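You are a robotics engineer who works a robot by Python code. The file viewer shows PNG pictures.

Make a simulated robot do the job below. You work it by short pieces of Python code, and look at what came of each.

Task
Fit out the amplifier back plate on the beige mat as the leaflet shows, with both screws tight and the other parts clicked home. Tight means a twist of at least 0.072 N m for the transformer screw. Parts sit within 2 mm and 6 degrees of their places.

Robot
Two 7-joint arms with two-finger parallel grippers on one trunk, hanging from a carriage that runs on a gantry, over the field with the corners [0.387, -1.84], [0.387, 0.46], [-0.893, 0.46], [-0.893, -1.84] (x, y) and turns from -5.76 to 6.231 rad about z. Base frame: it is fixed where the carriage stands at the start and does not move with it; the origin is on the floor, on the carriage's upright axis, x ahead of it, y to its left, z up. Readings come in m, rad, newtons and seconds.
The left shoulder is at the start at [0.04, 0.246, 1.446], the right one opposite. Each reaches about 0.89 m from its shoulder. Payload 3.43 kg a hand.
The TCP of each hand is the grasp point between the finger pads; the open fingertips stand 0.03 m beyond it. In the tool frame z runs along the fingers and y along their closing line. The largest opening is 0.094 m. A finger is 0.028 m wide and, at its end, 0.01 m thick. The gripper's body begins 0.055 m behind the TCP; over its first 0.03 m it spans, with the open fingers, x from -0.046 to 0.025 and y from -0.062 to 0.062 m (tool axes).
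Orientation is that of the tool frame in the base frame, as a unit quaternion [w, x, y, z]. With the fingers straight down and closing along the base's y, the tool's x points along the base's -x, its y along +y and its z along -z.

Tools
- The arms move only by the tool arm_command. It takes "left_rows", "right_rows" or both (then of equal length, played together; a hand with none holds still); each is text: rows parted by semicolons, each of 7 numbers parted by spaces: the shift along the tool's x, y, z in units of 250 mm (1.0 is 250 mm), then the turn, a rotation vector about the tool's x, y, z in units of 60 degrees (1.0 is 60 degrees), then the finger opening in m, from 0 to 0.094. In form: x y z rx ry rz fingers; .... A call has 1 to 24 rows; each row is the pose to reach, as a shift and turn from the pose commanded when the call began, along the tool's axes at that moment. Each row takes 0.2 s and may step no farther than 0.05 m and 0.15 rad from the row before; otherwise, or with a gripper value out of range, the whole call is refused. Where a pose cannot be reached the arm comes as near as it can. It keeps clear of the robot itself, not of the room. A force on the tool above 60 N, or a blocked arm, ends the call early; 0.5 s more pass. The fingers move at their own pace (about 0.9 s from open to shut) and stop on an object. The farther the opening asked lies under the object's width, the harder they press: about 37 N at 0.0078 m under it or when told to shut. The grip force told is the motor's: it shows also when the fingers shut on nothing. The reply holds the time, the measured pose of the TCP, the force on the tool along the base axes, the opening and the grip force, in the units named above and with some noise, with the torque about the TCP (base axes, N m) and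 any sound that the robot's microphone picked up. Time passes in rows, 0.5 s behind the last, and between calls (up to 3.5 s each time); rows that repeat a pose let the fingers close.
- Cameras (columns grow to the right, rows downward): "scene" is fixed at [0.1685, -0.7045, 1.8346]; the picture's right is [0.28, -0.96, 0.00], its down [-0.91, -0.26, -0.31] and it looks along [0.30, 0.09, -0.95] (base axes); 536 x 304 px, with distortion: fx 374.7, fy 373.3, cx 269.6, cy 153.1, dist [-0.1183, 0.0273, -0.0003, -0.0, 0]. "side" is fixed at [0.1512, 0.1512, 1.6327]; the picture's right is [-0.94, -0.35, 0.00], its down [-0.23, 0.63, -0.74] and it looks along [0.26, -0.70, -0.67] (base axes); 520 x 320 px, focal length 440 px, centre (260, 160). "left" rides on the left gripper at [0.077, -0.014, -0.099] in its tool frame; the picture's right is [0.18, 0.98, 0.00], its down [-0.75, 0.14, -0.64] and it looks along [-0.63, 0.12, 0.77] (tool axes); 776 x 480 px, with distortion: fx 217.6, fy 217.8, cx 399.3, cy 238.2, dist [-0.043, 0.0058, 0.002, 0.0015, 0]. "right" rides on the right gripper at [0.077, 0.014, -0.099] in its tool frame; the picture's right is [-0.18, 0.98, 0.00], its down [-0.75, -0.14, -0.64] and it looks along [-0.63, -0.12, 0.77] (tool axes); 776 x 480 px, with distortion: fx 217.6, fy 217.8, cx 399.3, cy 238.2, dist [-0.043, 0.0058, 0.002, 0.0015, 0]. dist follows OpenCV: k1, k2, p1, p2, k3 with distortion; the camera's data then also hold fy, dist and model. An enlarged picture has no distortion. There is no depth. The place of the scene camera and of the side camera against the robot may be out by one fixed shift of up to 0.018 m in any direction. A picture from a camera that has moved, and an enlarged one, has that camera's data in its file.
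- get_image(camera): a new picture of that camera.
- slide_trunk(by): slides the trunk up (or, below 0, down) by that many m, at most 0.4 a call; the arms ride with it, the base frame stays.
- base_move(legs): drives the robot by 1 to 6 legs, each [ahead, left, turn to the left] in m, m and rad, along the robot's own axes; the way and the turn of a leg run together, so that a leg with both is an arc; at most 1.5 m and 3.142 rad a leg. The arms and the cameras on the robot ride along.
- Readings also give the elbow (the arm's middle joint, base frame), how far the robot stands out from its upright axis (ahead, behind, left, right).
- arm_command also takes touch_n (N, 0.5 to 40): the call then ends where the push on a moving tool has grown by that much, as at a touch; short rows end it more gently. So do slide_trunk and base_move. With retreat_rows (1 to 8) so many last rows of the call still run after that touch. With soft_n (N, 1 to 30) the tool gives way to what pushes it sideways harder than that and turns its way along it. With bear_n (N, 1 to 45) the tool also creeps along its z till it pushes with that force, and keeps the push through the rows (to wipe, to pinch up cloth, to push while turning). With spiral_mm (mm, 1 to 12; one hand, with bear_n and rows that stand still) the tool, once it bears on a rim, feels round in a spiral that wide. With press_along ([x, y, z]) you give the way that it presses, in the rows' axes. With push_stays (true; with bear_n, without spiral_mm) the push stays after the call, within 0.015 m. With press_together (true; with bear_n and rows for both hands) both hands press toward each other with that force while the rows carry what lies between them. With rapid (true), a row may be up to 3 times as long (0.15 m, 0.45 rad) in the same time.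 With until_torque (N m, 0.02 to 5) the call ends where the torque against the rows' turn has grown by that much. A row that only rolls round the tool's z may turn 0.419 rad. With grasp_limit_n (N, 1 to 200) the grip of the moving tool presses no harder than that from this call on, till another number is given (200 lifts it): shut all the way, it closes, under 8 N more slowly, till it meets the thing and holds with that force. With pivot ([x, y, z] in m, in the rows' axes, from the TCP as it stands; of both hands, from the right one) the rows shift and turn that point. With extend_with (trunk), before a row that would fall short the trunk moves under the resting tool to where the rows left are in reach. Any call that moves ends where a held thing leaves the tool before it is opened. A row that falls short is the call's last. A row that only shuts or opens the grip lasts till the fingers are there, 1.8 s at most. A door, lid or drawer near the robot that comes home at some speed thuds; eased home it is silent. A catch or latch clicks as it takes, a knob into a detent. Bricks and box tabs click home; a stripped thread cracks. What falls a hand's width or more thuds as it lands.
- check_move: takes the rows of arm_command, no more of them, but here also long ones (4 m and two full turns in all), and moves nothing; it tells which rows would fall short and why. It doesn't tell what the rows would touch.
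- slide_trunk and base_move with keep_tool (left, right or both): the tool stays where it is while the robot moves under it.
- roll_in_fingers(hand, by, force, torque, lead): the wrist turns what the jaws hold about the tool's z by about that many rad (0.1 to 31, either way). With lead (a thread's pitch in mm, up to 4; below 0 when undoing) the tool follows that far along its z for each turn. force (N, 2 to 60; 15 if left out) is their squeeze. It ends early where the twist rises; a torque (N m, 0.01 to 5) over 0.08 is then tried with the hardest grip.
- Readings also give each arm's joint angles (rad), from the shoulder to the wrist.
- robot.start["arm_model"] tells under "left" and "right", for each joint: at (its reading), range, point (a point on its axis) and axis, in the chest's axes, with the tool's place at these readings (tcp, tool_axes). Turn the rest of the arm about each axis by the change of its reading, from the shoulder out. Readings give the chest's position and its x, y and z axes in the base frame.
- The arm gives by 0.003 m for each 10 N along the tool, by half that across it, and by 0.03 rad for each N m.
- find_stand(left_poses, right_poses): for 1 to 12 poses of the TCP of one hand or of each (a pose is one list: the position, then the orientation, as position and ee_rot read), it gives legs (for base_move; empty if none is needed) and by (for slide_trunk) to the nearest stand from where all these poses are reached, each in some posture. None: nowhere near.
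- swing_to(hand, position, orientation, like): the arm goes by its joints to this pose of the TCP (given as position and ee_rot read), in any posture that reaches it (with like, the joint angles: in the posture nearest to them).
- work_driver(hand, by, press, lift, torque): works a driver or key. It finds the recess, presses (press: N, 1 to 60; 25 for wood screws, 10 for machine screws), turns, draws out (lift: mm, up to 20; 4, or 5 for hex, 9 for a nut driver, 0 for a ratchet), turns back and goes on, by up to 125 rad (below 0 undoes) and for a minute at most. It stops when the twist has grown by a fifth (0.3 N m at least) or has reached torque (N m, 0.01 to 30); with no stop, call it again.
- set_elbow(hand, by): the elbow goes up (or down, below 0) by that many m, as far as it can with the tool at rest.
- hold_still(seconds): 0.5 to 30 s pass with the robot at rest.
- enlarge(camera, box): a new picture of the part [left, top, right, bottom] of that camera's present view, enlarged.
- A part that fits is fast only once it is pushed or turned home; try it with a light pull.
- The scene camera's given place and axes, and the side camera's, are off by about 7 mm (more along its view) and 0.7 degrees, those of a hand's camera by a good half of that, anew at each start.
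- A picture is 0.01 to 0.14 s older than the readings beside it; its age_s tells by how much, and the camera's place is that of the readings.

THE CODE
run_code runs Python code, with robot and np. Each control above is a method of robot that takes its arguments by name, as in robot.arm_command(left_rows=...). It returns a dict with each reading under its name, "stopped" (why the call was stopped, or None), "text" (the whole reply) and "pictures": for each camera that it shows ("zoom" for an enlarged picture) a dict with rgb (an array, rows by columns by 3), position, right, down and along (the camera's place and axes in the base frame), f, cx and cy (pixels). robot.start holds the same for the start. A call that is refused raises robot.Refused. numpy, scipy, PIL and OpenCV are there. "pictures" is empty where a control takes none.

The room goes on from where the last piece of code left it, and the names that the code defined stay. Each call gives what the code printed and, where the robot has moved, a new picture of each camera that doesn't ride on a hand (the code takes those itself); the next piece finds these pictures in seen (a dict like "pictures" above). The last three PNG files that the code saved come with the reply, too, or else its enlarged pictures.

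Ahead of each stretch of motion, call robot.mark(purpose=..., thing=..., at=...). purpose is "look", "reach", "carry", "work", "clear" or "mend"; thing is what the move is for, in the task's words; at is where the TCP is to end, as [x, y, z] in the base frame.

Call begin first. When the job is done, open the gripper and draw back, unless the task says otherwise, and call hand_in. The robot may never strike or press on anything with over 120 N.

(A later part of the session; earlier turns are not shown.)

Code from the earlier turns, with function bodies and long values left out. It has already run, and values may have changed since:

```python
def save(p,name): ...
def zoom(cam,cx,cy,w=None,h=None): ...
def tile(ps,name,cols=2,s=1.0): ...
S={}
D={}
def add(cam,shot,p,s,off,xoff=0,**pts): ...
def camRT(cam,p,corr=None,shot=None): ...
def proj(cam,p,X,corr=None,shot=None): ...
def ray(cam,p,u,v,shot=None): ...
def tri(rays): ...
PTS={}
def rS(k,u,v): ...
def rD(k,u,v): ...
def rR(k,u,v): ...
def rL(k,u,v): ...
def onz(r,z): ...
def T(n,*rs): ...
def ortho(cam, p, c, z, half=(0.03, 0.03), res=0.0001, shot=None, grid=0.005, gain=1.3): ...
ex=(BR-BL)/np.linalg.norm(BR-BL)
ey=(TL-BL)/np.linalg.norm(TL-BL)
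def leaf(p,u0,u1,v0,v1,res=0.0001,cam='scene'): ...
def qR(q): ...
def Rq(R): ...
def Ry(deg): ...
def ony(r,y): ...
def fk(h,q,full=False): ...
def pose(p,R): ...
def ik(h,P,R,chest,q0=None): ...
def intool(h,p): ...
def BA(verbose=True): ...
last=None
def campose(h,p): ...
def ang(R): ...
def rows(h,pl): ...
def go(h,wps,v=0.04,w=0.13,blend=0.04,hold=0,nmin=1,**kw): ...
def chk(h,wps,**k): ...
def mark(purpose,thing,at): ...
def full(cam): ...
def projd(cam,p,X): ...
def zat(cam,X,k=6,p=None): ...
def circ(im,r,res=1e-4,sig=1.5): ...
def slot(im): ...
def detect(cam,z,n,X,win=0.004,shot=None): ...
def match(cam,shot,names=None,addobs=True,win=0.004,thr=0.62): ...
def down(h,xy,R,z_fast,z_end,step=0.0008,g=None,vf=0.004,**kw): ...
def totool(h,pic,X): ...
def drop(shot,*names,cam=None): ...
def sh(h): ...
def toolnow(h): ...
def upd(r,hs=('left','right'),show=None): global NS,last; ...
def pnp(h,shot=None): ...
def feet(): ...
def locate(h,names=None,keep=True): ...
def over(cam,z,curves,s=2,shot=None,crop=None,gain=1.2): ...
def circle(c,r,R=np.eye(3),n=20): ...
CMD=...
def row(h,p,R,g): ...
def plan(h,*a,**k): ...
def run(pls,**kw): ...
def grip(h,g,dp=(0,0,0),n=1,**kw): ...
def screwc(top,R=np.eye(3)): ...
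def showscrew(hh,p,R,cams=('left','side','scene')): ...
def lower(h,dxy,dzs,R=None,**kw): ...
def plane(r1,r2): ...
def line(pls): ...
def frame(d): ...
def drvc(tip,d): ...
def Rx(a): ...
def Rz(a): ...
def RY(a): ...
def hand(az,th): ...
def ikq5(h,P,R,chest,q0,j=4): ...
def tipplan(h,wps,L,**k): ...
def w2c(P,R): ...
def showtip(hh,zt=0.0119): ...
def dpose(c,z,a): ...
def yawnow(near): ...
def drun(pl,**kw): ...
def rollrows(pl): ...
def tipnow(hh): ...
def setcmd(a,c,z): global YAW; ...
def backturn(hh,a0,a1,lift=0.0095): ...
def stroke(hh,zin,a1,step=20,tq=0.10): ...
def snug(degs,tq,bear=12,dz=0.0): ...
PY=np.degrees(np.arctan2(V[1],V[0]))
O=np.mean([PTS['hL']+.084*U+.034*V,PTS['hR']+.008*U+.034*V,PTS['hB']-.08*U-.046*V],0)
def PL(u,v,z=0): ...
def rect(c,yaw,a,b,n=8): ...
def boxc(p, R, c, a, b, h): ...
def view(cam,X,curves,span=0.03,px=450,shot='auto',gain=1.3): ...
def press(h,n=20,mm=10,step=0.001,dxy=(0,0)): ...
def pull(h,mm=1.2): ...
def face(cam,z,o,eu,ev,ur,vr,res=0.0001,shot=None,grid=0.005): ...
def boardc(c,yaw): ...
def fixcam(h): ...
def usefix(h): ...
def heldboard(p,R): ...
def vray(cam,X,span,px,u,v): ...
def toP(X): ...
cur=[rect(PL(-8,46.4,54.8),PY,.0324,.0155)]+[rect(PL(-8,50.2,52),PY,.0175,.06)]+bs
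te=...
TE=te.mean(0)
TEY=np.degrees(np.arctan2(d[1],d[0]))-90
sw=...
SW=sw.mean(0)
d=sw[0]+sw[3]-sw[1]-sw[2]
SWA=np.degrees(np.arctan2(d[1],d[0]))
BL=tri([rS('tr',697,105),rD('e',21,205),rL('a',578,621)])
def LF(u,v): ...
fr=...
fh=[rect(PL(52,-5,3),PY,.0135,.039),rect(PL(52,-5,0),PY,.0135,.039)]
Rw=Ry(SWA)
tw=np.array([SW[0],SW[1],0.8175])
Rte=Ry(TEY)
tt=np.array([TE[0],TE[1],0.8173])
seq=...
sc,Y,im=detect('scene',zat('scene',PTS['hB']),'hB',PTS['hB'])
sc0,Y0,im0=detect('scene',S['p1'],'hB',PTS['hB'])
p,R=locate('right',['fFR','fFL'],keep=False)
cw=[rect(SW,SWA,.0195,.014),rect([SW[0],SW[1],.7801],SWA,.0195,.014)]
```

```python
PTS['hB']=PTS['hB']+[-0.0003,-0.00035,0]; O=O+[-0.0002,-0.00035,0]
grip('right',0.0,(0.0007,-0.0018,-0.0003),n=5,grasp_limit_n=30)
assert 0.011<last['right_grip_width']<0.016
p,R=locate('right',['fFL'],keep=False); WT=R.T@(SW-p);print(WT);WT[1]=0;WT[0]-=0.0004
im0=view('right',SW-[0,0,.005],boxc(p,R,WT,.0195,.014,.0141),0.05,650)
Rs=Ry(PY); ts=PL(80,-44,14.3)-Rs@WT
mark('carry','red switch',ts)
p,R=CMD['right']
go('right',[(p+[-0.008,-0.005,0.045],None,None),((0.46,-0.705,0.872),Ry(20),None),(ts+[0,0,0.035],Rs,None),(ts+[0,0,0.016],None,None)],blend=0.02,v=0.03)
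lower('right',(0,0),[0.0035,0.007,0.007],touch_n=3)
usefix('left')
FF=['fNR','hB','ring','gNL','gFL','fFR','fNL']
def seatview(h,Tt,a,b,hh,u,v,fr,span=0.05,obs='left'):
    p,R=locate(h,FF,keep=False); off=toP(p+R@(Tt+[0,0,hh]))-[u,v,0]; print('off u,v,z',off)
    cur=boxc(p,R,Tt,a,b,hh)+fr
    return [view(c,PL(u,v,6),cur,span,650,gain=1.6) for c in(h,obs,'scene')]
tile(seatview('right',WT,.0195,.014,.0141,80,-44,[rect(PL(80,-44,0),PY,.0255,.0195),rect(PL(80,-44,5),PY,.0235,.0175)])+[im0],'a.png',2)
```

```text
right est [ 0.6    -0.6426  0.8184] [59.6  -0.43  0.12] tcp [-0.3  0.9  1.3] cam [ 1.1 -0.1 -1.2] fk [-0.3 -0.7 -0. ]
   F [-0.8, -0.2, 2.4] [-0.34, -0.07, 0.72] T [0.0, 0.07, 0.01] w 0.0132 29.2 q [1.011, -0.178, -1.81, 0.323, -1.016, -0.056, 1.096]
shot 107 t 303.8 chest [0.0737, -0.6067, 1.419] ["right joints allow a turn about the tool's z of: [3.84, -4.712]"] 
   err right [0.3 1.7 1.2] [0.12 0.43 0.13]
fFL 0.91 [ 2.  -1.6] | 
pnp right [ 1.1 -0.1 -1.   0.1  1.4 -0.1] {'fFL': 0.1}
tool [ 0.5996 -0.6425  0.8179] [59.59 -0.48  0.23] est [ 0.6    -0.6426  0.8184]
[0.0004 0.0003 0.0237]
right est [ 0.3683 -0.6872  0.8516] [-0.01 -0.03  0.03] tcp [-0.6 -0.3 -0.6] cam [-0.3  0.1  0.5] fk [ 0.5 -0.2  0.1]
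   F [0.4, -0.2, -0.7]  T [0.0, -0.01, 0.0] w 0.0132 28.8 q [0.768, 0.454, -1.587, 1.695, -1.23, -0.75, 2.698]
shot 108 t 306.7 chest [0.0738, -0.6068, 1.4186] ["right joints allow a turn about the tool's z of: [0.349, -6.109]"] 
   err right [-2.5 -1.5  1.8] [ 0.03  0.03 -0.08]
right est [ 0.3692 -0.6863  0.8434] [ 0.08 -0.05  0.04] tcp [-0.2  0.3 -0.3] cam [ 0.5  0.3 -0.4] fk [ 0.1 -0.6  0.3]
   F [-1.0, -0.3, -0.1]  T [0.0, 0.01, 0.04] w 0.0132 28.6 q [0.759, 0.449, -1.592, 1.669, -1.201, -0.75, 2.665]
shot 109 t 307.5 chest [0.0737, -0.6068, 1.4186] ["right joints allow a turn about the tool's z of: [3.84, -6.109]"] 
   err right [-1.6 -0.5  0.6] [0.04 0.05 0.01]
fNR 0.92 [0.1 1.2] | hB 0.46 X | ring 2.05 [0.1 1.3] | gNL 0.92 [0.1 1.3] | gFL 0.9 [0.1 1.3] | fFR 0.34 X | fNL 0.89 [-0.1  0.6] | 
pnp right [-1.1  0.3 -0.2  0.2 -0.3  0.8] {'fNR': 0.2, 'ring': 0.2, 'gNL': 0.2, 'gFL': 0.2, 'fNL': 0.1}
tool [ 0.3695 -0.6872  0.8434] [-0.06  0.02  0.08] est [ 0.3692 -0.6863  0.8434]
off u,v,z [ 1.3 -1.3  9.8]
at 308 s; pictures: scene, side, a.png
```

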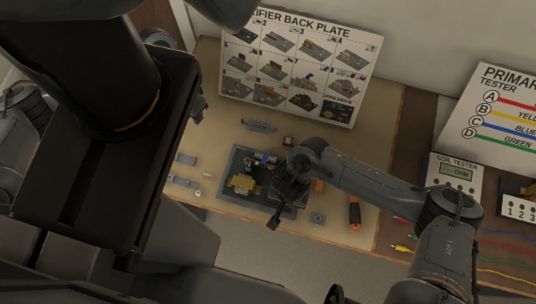

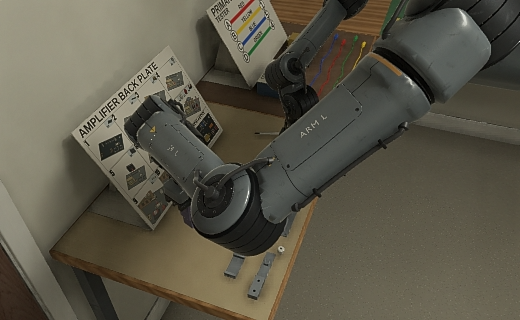

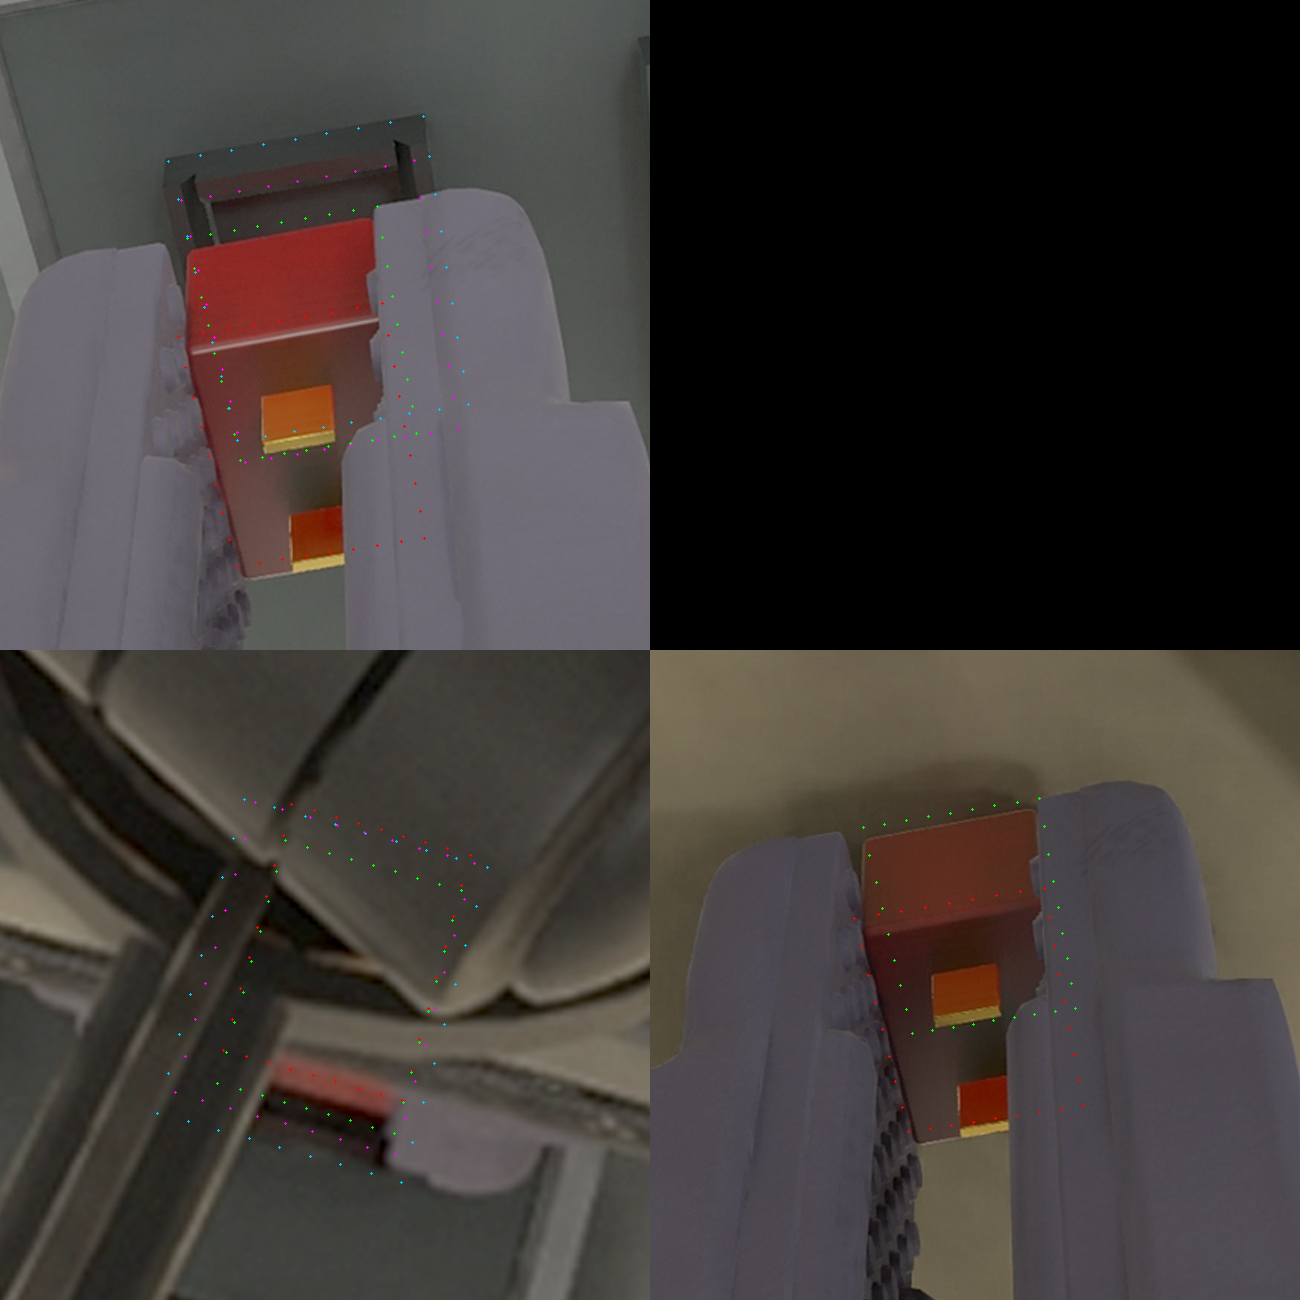

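```python
WT[0]-=0.001
lower('right',(0.0001,0.0008),[0.001,0.0025]+list(np.arange(0.0035,0.0145,0.0008)),touch_n=5)
usefix('left')
frw=[rect(PL(80,-44,0),PY,.0255,.0195),rect(PL(80,-44,5),PY,.0235,.0175)]
tile(seatview('right',WT,.0195,.014,.0141,80,-44,frw)[::2],'a.png',2)
```

```text
right est [ 0.3699 -0.6851  0.8346] [-0.01  0.09  0.19] tcp [-0.9 -0.4  0.6] cam [ 1.4 -0.2 -0.7] fk [-0.1 -0.2  0.2]
   F [-0.4, 0.6, 0.8]  T [0.11, -0.03, -0.04] w 0.0132 28.6 q [0.747, 0.443, -1.597, 1.642, -1.164, -0.754, 2.632]
shot 110 t 310.6 chest [0.0738, -0.6068, 1.4186] ["right joints allow a turn about the tool's z of: [3.84, -6.109]", 'heard: snap', "stopped in row 13 (right hand): the force on the tool changed by as much as was asked; the commanded pose now lies on the row's line, as far along as the tool got"] 
   err right [-0.9 -0.1  0. ] [ 0.19 -0.09 -0.08]
fNR 0.91 [1.7 0.5] | hB 0.46 X | ring 2.03 [1.9 0.7] | gNL 0.92 [1.8 0.6] | gFL 0.89 [1.8 0.7] | fFR 0.34 X | fNL 0.89 [ 1.1 -0.5] | 
pnp right [-0.7 -0.8 -1.4  0.8 -0.8  2.5] {'fNR': 0.2, 'ring': 0.4, 'gNL': 0.4, 'gFL': 0.3, 'fNL': 0.1}
tool [ 0.3696 -0.6858  0.8344] [-0.13  0.03  0.19] est [ 0.3699 -0.6851  0.8346]
off u,v,z [-0.1 -0.2  0.9]
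at 311 s; pictures: scene, side, a.png
```

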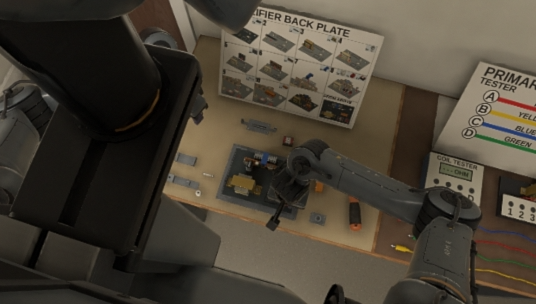

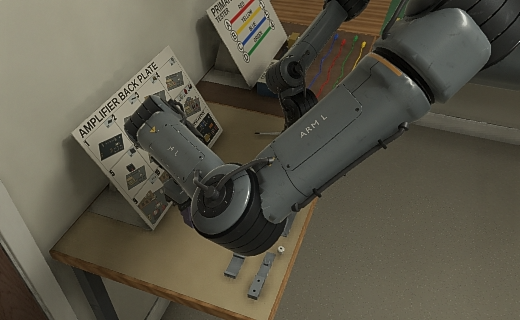

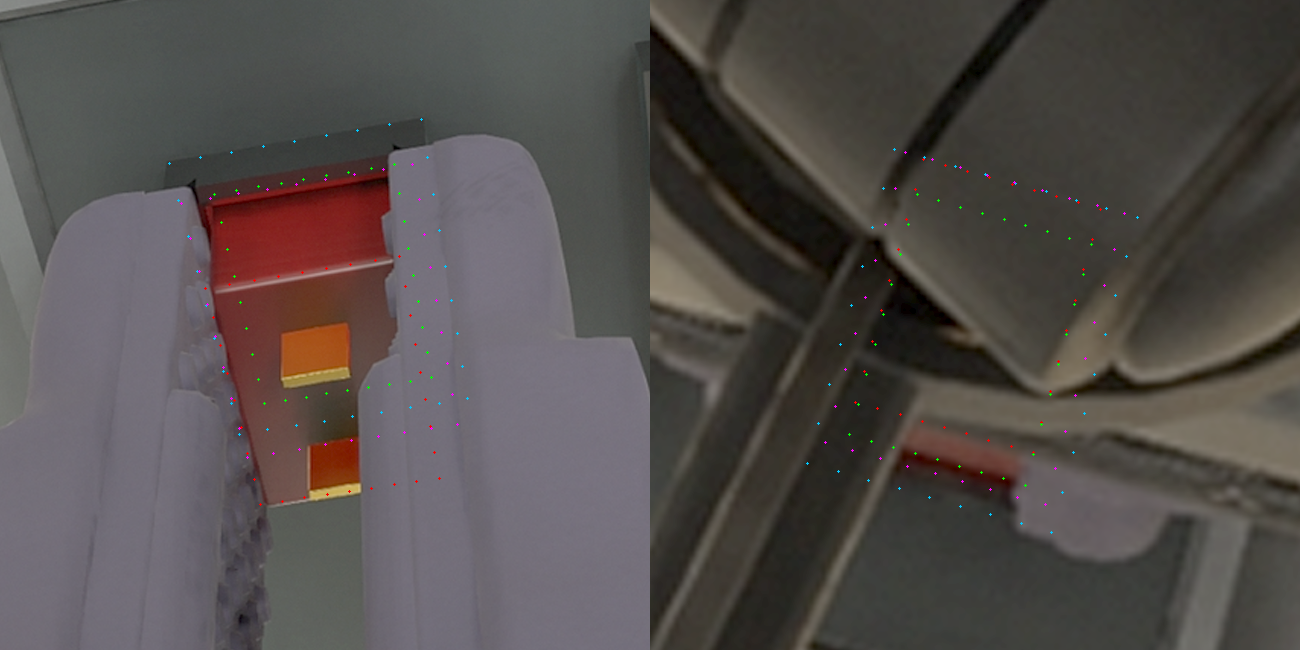

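```python
mark('work','switch',CMD['right'][0])
press('right',20)
pull('right',1.1)
tile([view(c,CMD['right'][0]-[0,0,0.035],[],0.06,600) for c in ('right','scene','left')],'a.png',3)
```

```text
right est [ 0.3694 -0.6848  0.8344] [-0.01 -0.2   0.11] tcp [-0.5 -0.6  0.7] cam [ 0.2  2.1 -0. ] fk [ 0.2 -1.2 -0.2]
   F [-1.8, -0.9, 1.5]  T [0.01, 0.01, -0.05] w 0.0132 28.8 q [0.745, 0.442, -1.592, 1.637, -1.171, -0.75, 2.632]
shot 111 t 312.6 chest [0.0736, -0.6068, 1.4185] ["right joints allow a turn about the tool's z of: [3.84, -6.109]", "stopped in row 7 (right hand): the force on the tool changed by as much as was asked; the commanded pose now lies on the row's line, as far along as the tool got"] 
   err right [-1.5  0.2  0. ] [ 0.11  0.2  -0.07]
   sank 0.2
right est [ 0.3701 -0.6852  0.835 ] [ 0.1  -0.11 -0.02] tcp [-0.8 -0.3  0.6] cam [-0.1  2.3 -0.1] fk [ 0.6 -1.7 -0.2]
   F [-1.1, -0.3, -4.6] [-0.63, -0.3, -4.46] T [0.01, -0.05, -0.03] w 0.0132 29.4 q [0.747, 0.442, -1.592, 1.637, -1.175, -0.752, 2.632]
shot 112 t 313.2 chest [0.0736, -0.6068, 1.4185] ["right joints allow a turn about the tool's z of: [3.84, -6.109]"] 
   err right [-0.8 -0.2 -0.5] [-0.02  0.11  0.03]
   rose 0.6
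at 313 s; pictures: scene, side, a.png
```

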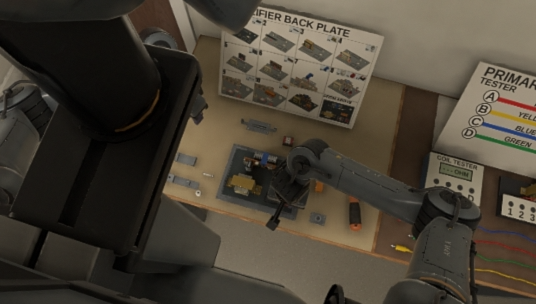

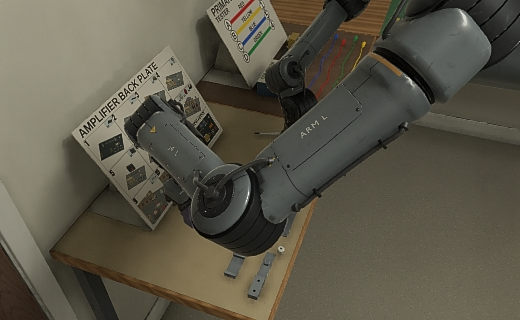

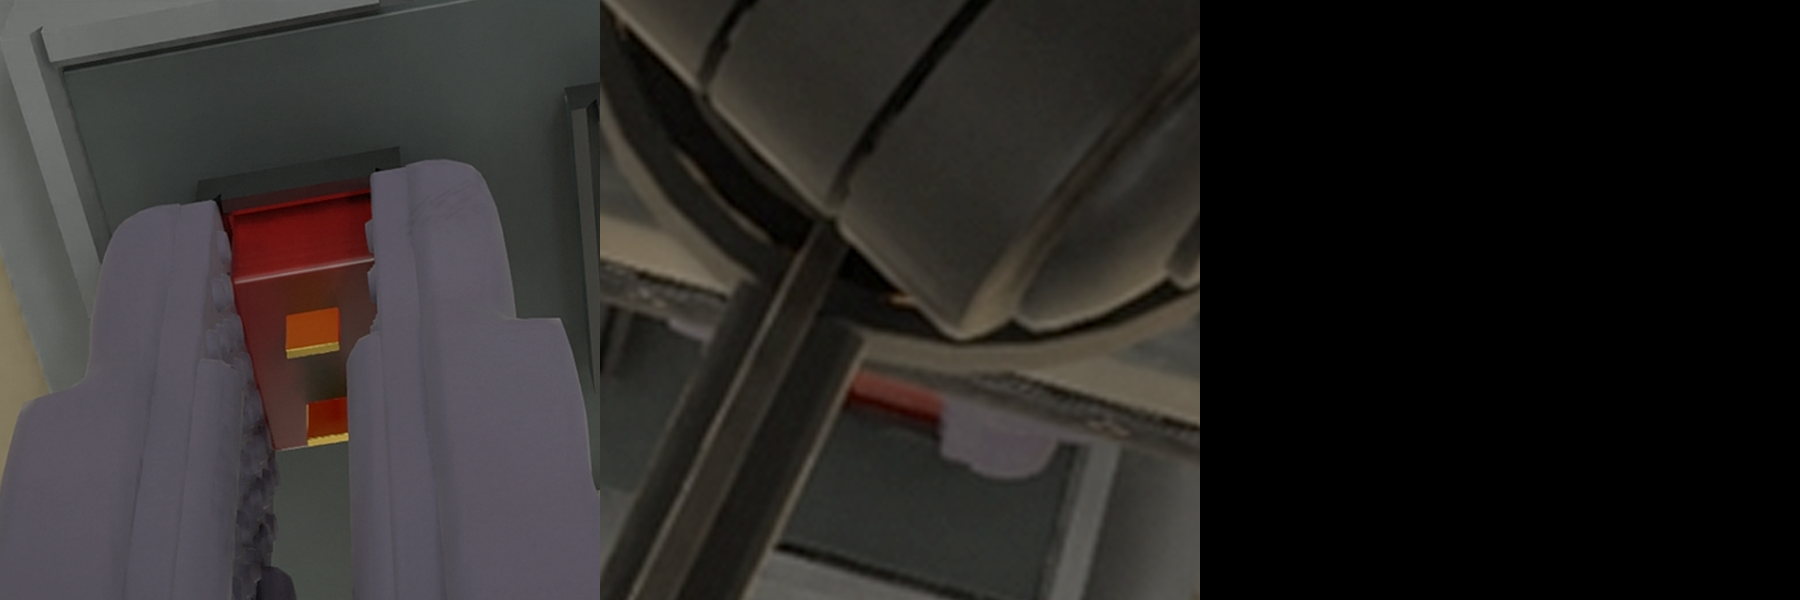

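```python
p0=CMD['right'][0]
mark('clear','switch',p0+[0,0,0.04])
grip('right',0.021,dp=(0,0,-0.0007),n=1)
print(tt,ang(Rte))
mark('reach','terminal block',tt)
wps=[(p0+[0,0,0.03],None,0.022),(np.array([0.41,-0.68,0.897]),None,0.034),(np.array([0.515,-0.652,0.897]),Rte,0.042),(tt+[0,0,0.045],Rte,0.042),(tt+[0,0,0.016],Rte,0.042)]
chk('right',wps,v=0.035,blend=0.025)
go('right',wps,v=0.035,blend=0.025,hold=1)
p,R=locate('right',FF,keep=False)
cur=[rect(TE,TEY,0.0255,0.030),rect(TE-[0,0,0.0128],TEY,0.0255,0.030)]
tile([view(c,TE,cur,0.07,600) for c in ('right','scene','left')],'a.png',3)
tile([full('right'),full('left')],'b.png',2)
```

```text
right est [ 0.3702 -0.6853  0.8357] [ 0.11 -0.11  0.17] tcp [-0.4 -0.8  1.5] cam [ 0.8 -0.1 -1.1] fk [-0.1 -0.4 -0.2]
   F [0.1, -0.4, 0.4]  T [-0.02, 0.02, -0.03] w 0.0208 0.0 q [0.745, 0.443, -1.59, 1.641, -1.173, -0.752, 2.63]
shot 113 t 314.9 chest [0.0738, -0.6068, 1.4186] ["right joints allow a turn about the tool's z of: [3.84, -6.109]"] 
   err right [-0.7 -0.3  0.9] [0.17 0.11 0.05]
[ 0.5487 -0.6423  0.8173] [4.02 0.   0.  ]
9 every row is in reach
right est [ 0.549  -0.6403  0.8341] [4.09 0.05 0.23] tcp [-0.9 -0.6 -0.4] cam [1.1 0.2 0.5] fk [ 0.1 -0.7 -0. ]
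   F [-0.4, -0.2, 0.2]  T [0.01, 0.01, 0.03] w 0.0422 0.0 q [0.958, 0.103, -1.581, 0.911, -1.108, -0.421, 2.225]
shot 114 t 317.3 chest [0.0737, -0.6068, 1.4186] ["right joints allow a turn about the tool's z of: [2.793, -5.934]"] 
   err right [0.3 2.1 0.8] [ 0.23 -0.05  0.07]
hB 1.58 [2.  0.3] | fFR 0.88 [1.6 0. ] | 
pnp right [-0.4 -0.8 -2.2  1.3  4.8 -2.1] {'hB': 1.2, 'fFR': 1.8}
tool [ 0.548  -0.6396  0.8357] [4.34 0.06 0.37] est [ 0.549  -0.6403  0.8341]
at 317 s; pictures: scene, side, a.png, b.png
```

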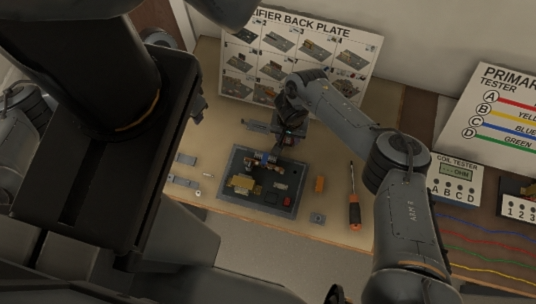

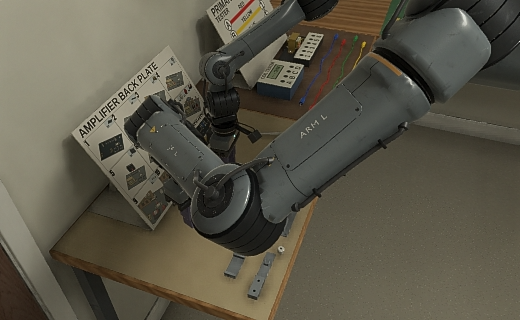

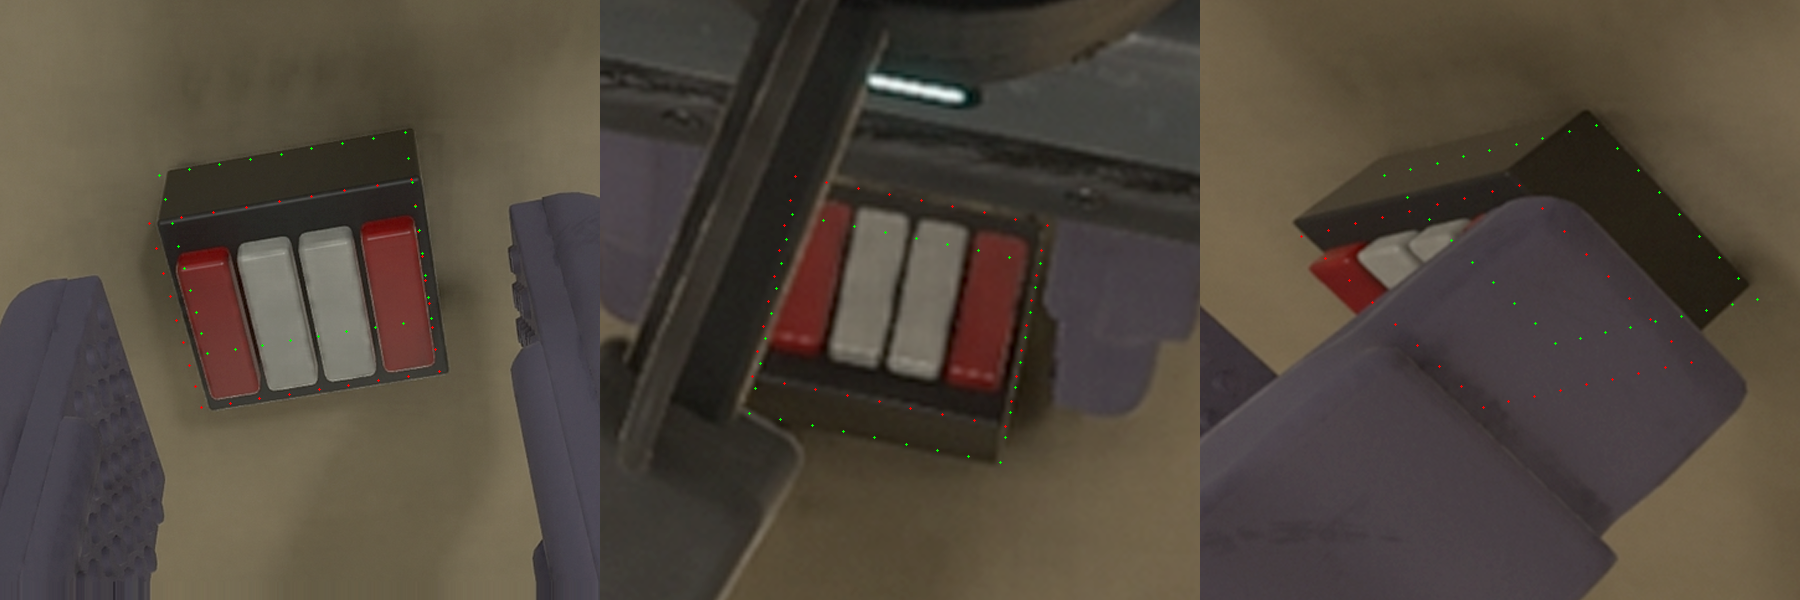

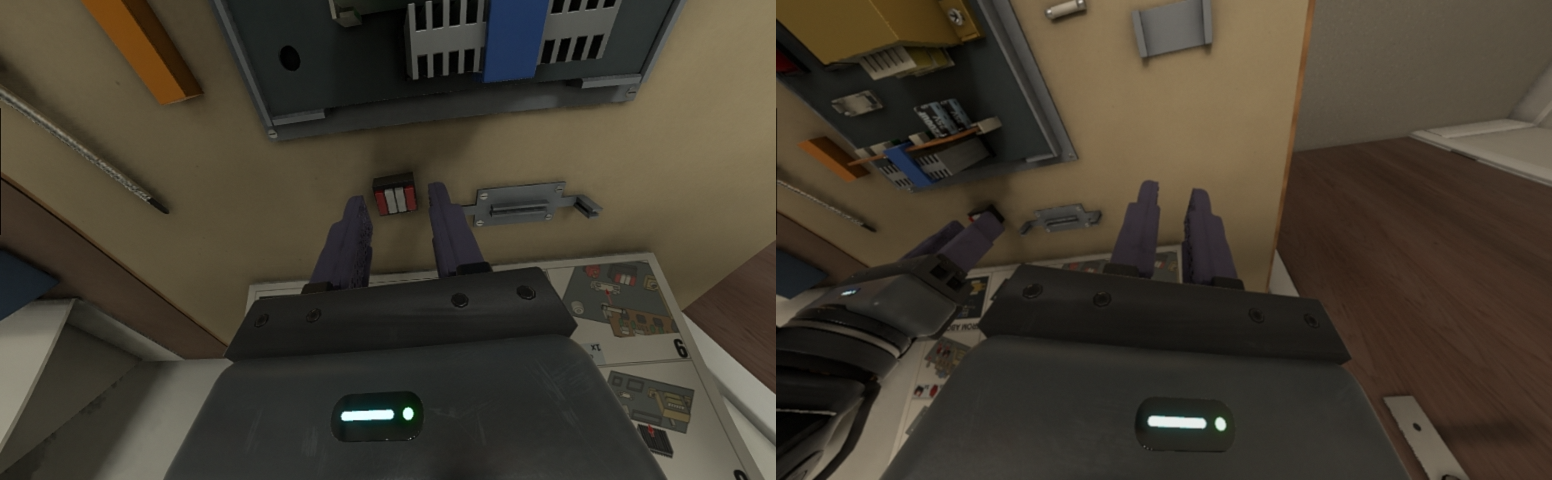

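```python
fing=[rect(np.array([TE[0],TE[1],z])+Rz(TEY)@[0,s*0.026,0],TEY,0.028,0.010) for s in(1,-1) for z in (0.787,)]
tile([view('left',TE+[0,0.03,-0.005],fing,0.10,700),view('right',TE+[0,0.03,-0.005],fing,0.10,700)],'a.png',2)
```

```text
at 317 s; pictures: a.png
```

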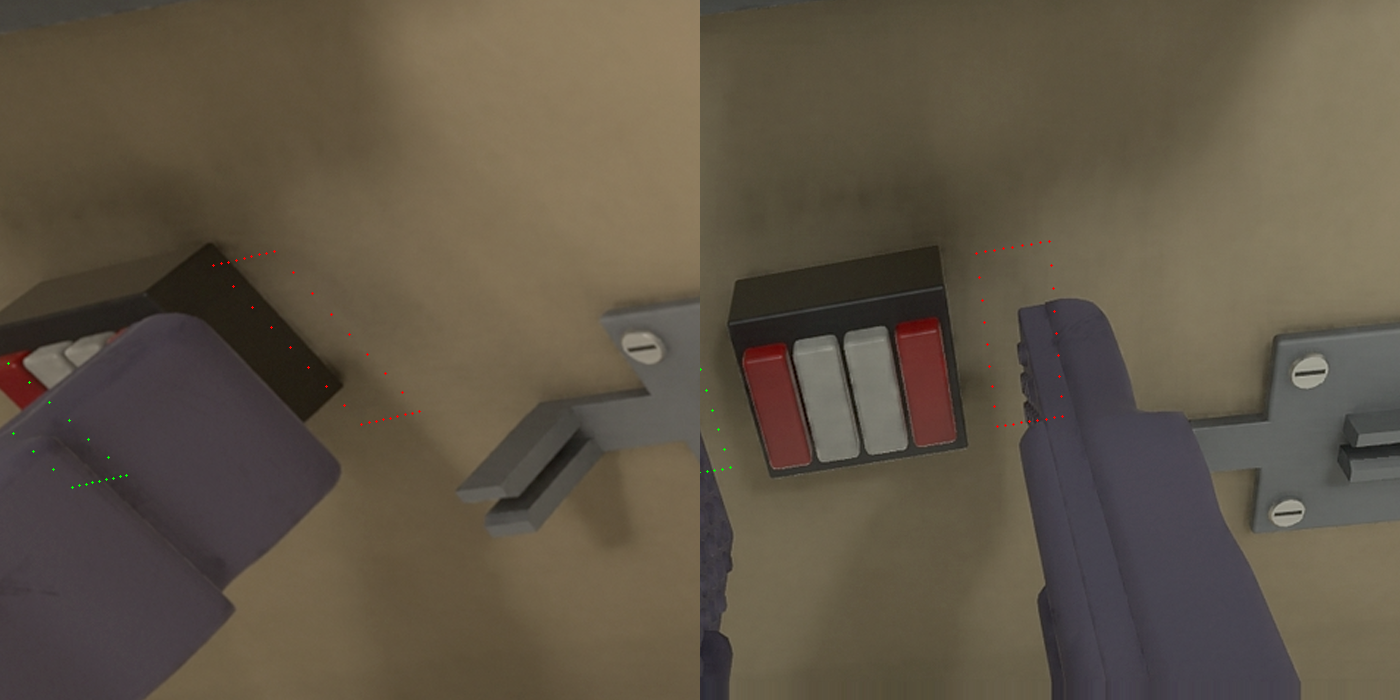

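```python
lower('right',(0,-0.0005),[0.004,0.008,0.012,0.016],touch_n=3)
p,R=locate('right',FF+['fFL'],keep=False)
cur=[rect(TE,TEY,0.0255,0.030),rect(TE-[0,0,0.0128],TEY,0.0255,0.030)]
tile([view(c,TE,cur,0.06,600) for c in ('right','scene','left')],'a.png',3)
```

```text
right est [ 0.5484 -0.6428  0.8191] [ 4.05 -0.    0.2 ] tcp [-0.5  0.   0.5] cam [ 0.1 -0.6  0. ] fk [ 0.3 -0.6 -0.3]
   F [0.9, -0.3, -0.2]  T [0.01, 0.01, 0.02] w 0.0422 0.1 q [0.939, 0.084, -1.593, 0.852, -1.07, -0.407, 2.185]
shot 115 t 318.5 chest [0.0738, -0.6068, 1.4186] ["right joints allow a turn about the tool's z of: [2.793, -5.76]"] 
   err right [-0.3  0.   1.8] [0.2  0.   0.03]
hB 1.59 [ 0.8 -0.8] | fFR 0.89 [ 0.3 -1.1] | fFL 0.9 [ 0.2 -0.8] | 
pnp right [ 0.8 -0.4 -0.5 -0.4 -1.7  0.8] {'hB': 2.9, 'fFR': 6.1, 'fFL': 0.4}
tool [ 0.548  -0.6427  0.8193] [3.9  0.01 0.11] est [ 0.5484 -0.6428  0.8191]
at 318 s; pictures: scene, side, a.png
```

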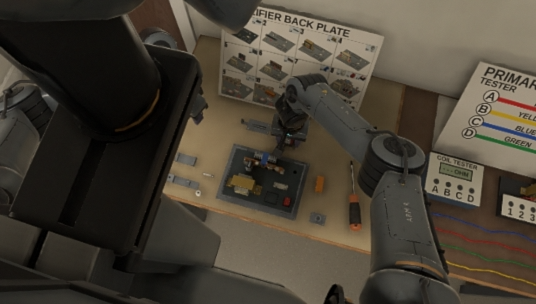

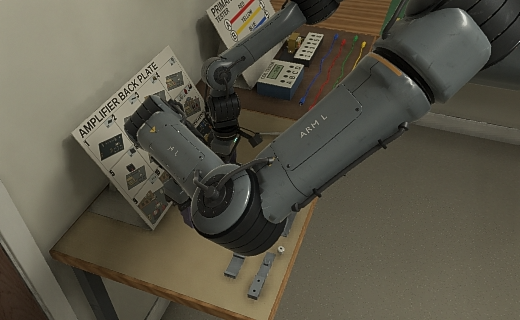

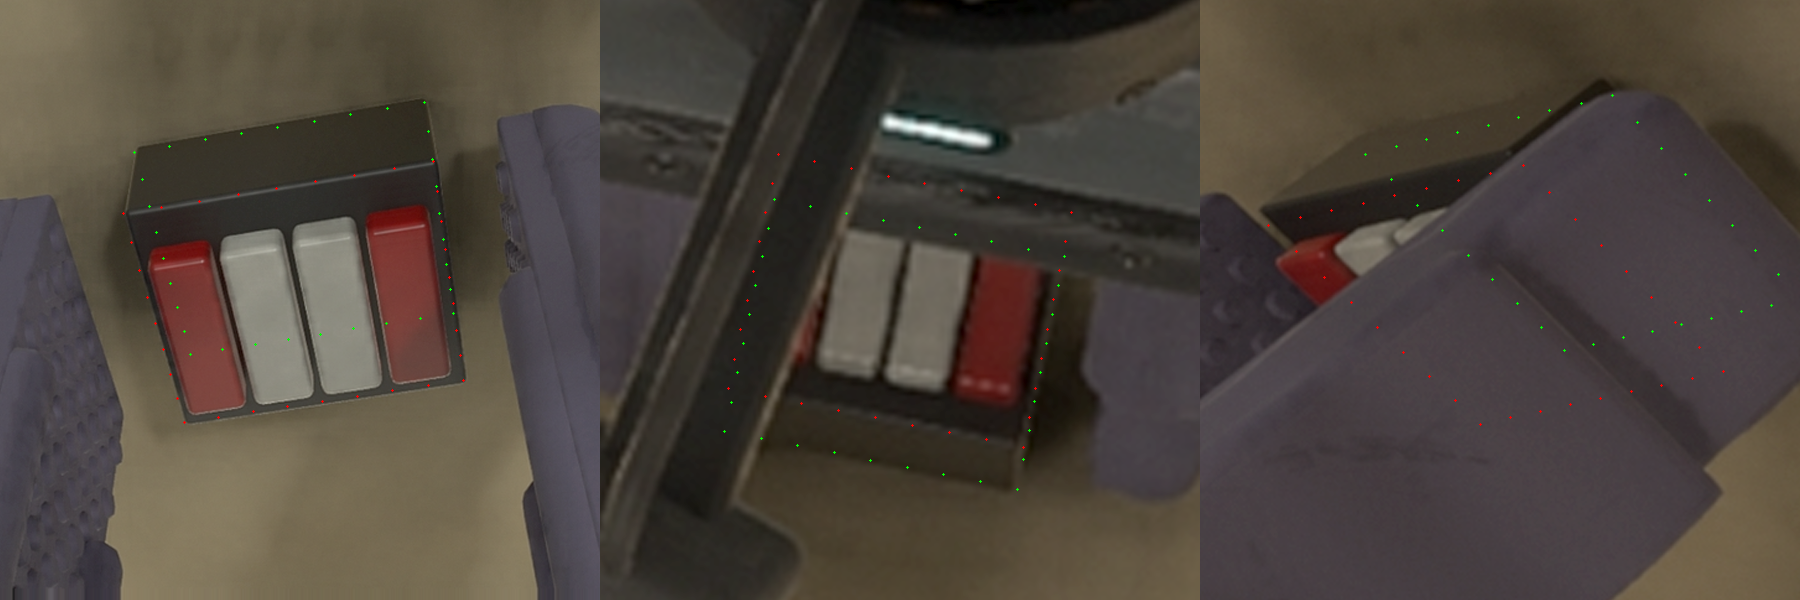

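```python
p_,R_=CMD['right']
run({'right':[(p_+[0.0004,0.0003,-0.0016],R_,0.036),(p_+[0.0004,0.0003,-0.0016],R_,0.0)]},grasp_limit_n=35)
p,R=locate('right',FF+['fFL'],keep=False)
Tt=R.T@(TE-p); print('top in tool',Tt*1e3)
cur=boxc(p,R,Tt,0.0255,0.030,0.0128)
tile([view(c,TE,cur,0.06,600) for c in ('right','scene','left')],'a.png',3)
```

```text
right est [ 0.5495 -0.6427  0.8173] [ 4.09 -0.03  0.33] tcp [-0.1 -0.1  0.1] cam [ 1.1 -0.2  0.3] fk [-0.2 -0.6 -0.3]
   F [1.0, -0.9, -0.7]  T [0.02, 0.0, -0.03] w 0.029 36.7 q [0.937, 0.079, -1.593, 0.838, -1.065, -0.401, 2.175]
shot 116 t 319.5 chest [0.0738, -0.6068, 1.4186] ["right joints allow a turn about the tool's z of: [2.793, -5.76]"] 
   err right [ 0.4 -0.2  1.6] [0.34 0.03 0.07]
hB 1.59 [2. 0.] | fFR 0.89 [ 1.7 -0.3] | fFL 0.9 [1.4 0.5] | 
pnp right [-0.  -1.3 -1.1  0.  -3.3  0.8] {'hB': 2.9, 'fFR': 6.2, 'fFL': 0.4}
tool [ 0.5488 -0.6431  0.8176] [3.93 0.03 0.21] est [ 0.5495 -0.6427  0.8173]
top in tool [ 0.1073  0.7271 24.7311]
at 320 s; pictures: scene, side, a.png
```

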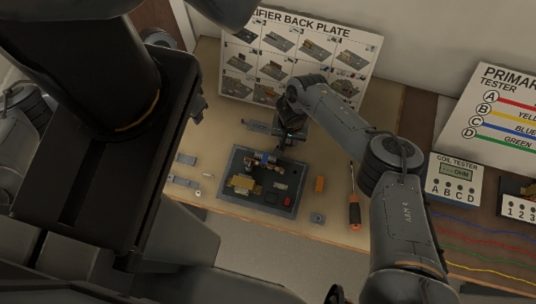

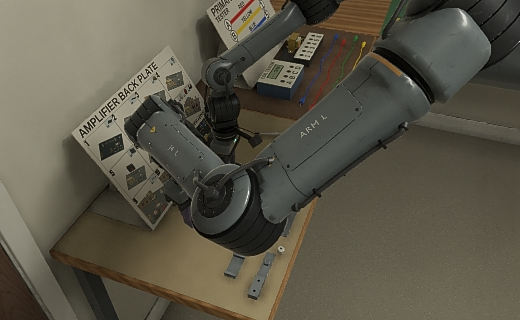

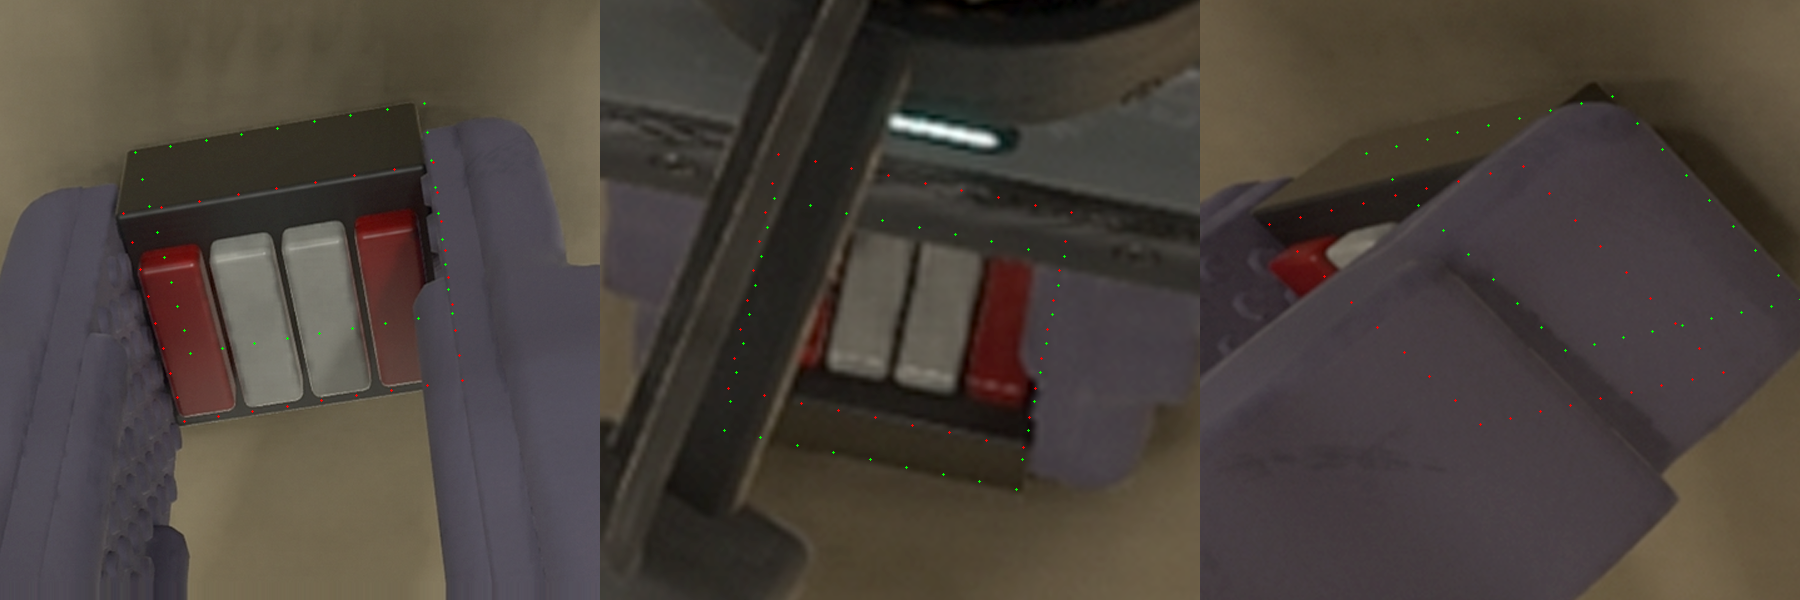

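```python
Tt=np.array([-0.0001,0,0.0247])
Rs=Ry(PY); seat=PL(36,-44,0)-Rs@(Tt+[0,0,0.0128]); print(seat)
mark('carry','terminal block',seat)
p0=CMD['right'][0]
wps=[(p0+[0,0,0.04],None,None),(np.array([0.520,-0.645,0.905]),None,None),(np.array([0.395,-0.644,0.905]),Rs,None),(seat+[0,0,0.04],Rs,None),(seat+[0,0,0.010],Rs,None)]
chk('right',wps,v=0.03,blend=0.025)
go('right',wps,v=0.03,blend=0.025,hold=1)
fr=[rect(PL(36,-44,5),PY,0.0305,0.0345)]
tile(seatview('right',Tt,0.0255,0.030,0.0128,36,-44,fr,0.06),'a.png',3)
```

```text
[ 0.3707 -0.6418  0.8332]
11 every row is in reach
right est [ 0.369  -0.6413  0.8458] [ 0.37 -0.13  0.02] tcp [ 0.2  0.1 -0. ] cam [-0.3 -0.2 -0.1] fk [ 0.1 -0.7 -0.1]
   F [0.5, -0.4, 0.4]  T [-0.01, 0.03, 0.0] w 0.029 36.7 q [0.853, 0.305, -1.712, 1.597, -1.194, -0.684, 2.787]
shot 117 t 322.2 chest [0.0738, -0.6068, 1.4186] ["right joints allow a turn about the tool's z of: [0.524, -6.283]"] 
   err right [-1.6  0.5  2.6] [0.02 0.13 0.3 ]
fNR 0.91 [-0.1  0.5] | hB 0.25 X | ring 2.04 [0.  0.5] | gNL 0.93 [-0.1  0.4] | gFL 0.92 [-0.1  0.5] | fFR 0.33 X | fNL 0.91 [-0.6  0. ] | 
pnp right [-0.4  0.4 -0.  -0.1 -0.1  2. ] {'fNR': 0.6, 'ring': 0.3, 'gNL': 0.6, 'gFL': 0.2, 'fNL': 0.2}
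tool [ 0.3689 -0.642   0.8459] [ 0.29 -0.14  0.09] est [ 0.369  -0.6413  0.8458]
off u,v,z [ 0.2 -1.8 12.7]
at 322 s; pictures: scene, side, a.png
```

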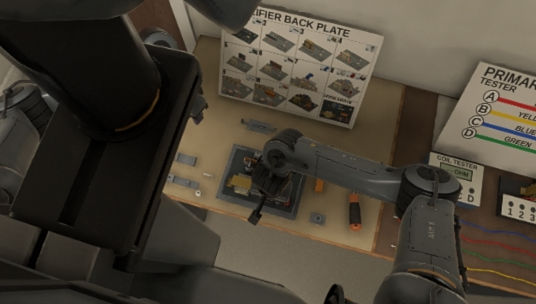

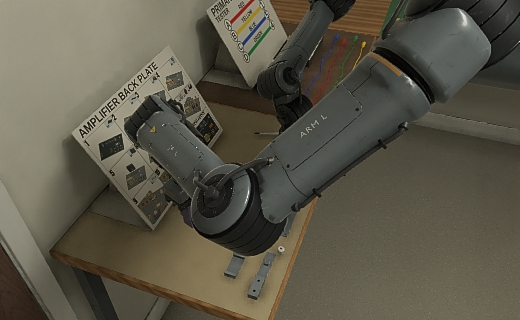

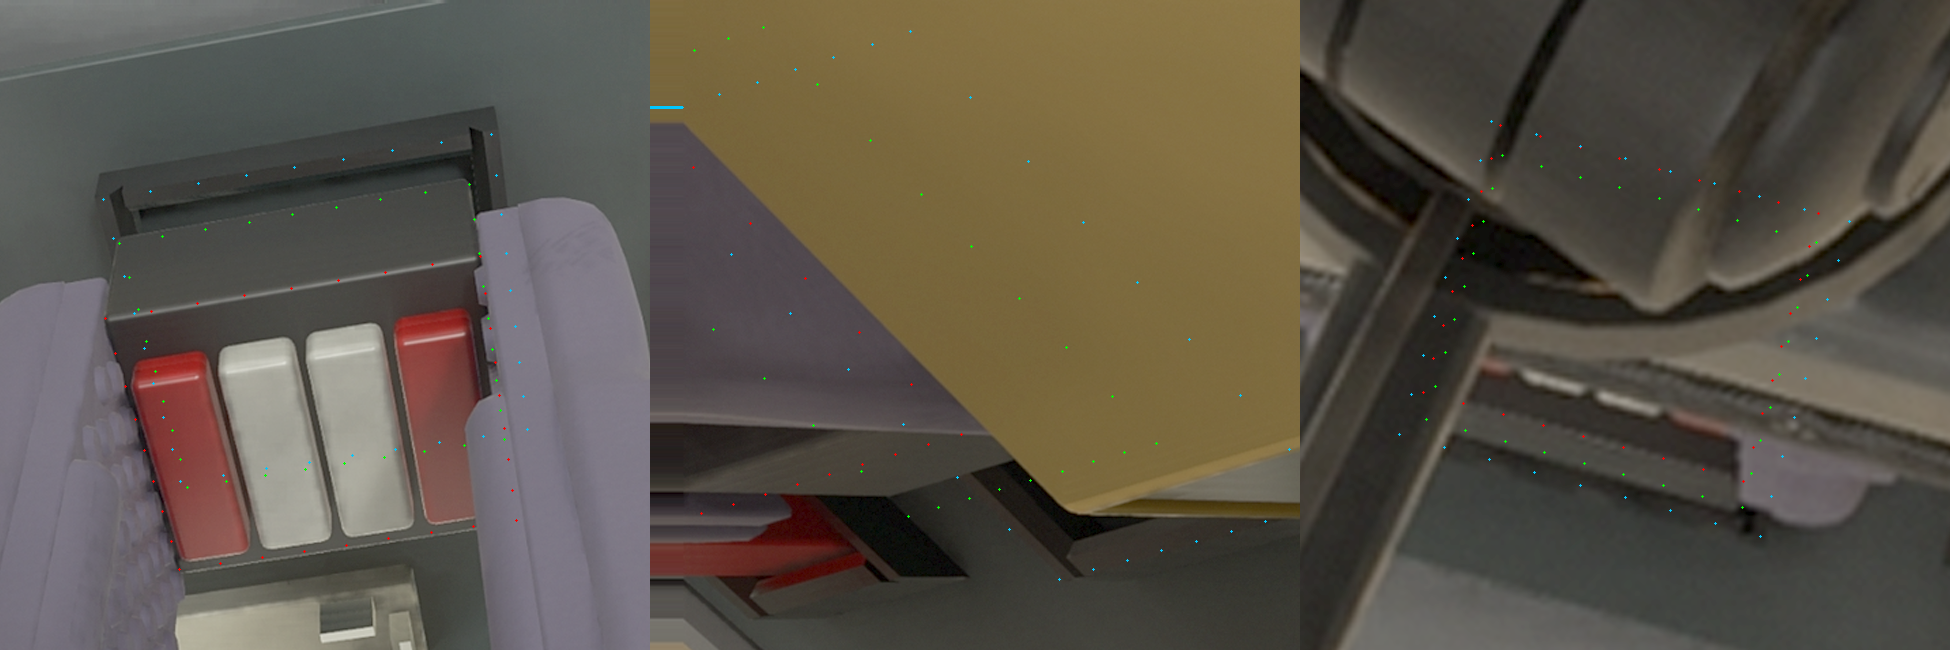

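```python
lower('right',(0.0012,0.0001),[0.002,0.0035]+list(np.arange(0.0043,0.0125,0.0008)),touch_n=5)
tile(seatview('right',Tt,0.0255,0.030,0.0128,36,-44,fr,0.06),'a.png',3)
```

```text
right est [ 0.3723 -0.6418  0.8335] [ 0.29 -0.01  0.2 ] tcp [-0.5  0.3 -0.3] cam [ 0.6 -0.3  0.4] fk [ 0.  -0.8 -0.3]
   F [0.8, -0.6, 0.7]  T [0.14, -0.09, -0.02] w 0.029 37.1 q [0.84, 0.302, -1.721, 1.557, -1.147, -0.684, 2.738]
shot 118 t 325.2 chest [0.0738, -0.6067, 1.4186] ["right joints allow a turn about the tool's z of: [3.491, -6.283]", 'heard: snap', "stopped in row 12 (right hand): the force on the tool changed by as much as was asked; the commanded pose now lies on the row's line, as far along as the tool got"] 
   err right [ 0.5 -0.1  0. ] [0.2  0.01 0.22]
fNR 0.92 [ 1.7 -0.8] | hB 0.35 X | ring 1.99 [ 1.9 -1.3] | gNL 0.93 [ 1.8 -1.2] | gFL 0.93 [ 2.  -1.1] | fFR 0.3 X | fNL 0.91 [1.6 0.4] | 
pnp right [-0.1 -1.6 -0.2  0.8  0.3  0.7] {'fNR': 0.2, 'ring': 0.0, 'gNL': 0.5, 'gFL': 0.6, 'fNL': 0.1}
tool [ 0.3715 -0.6419  0.833 ] [ 0.2  -0.05  0.27] est [ 0.3723 -0.6418  0.8335]
off u,v,z [-0.1  0.8 -0.2]
at 325 s; pictures: scene, side, a.png
```

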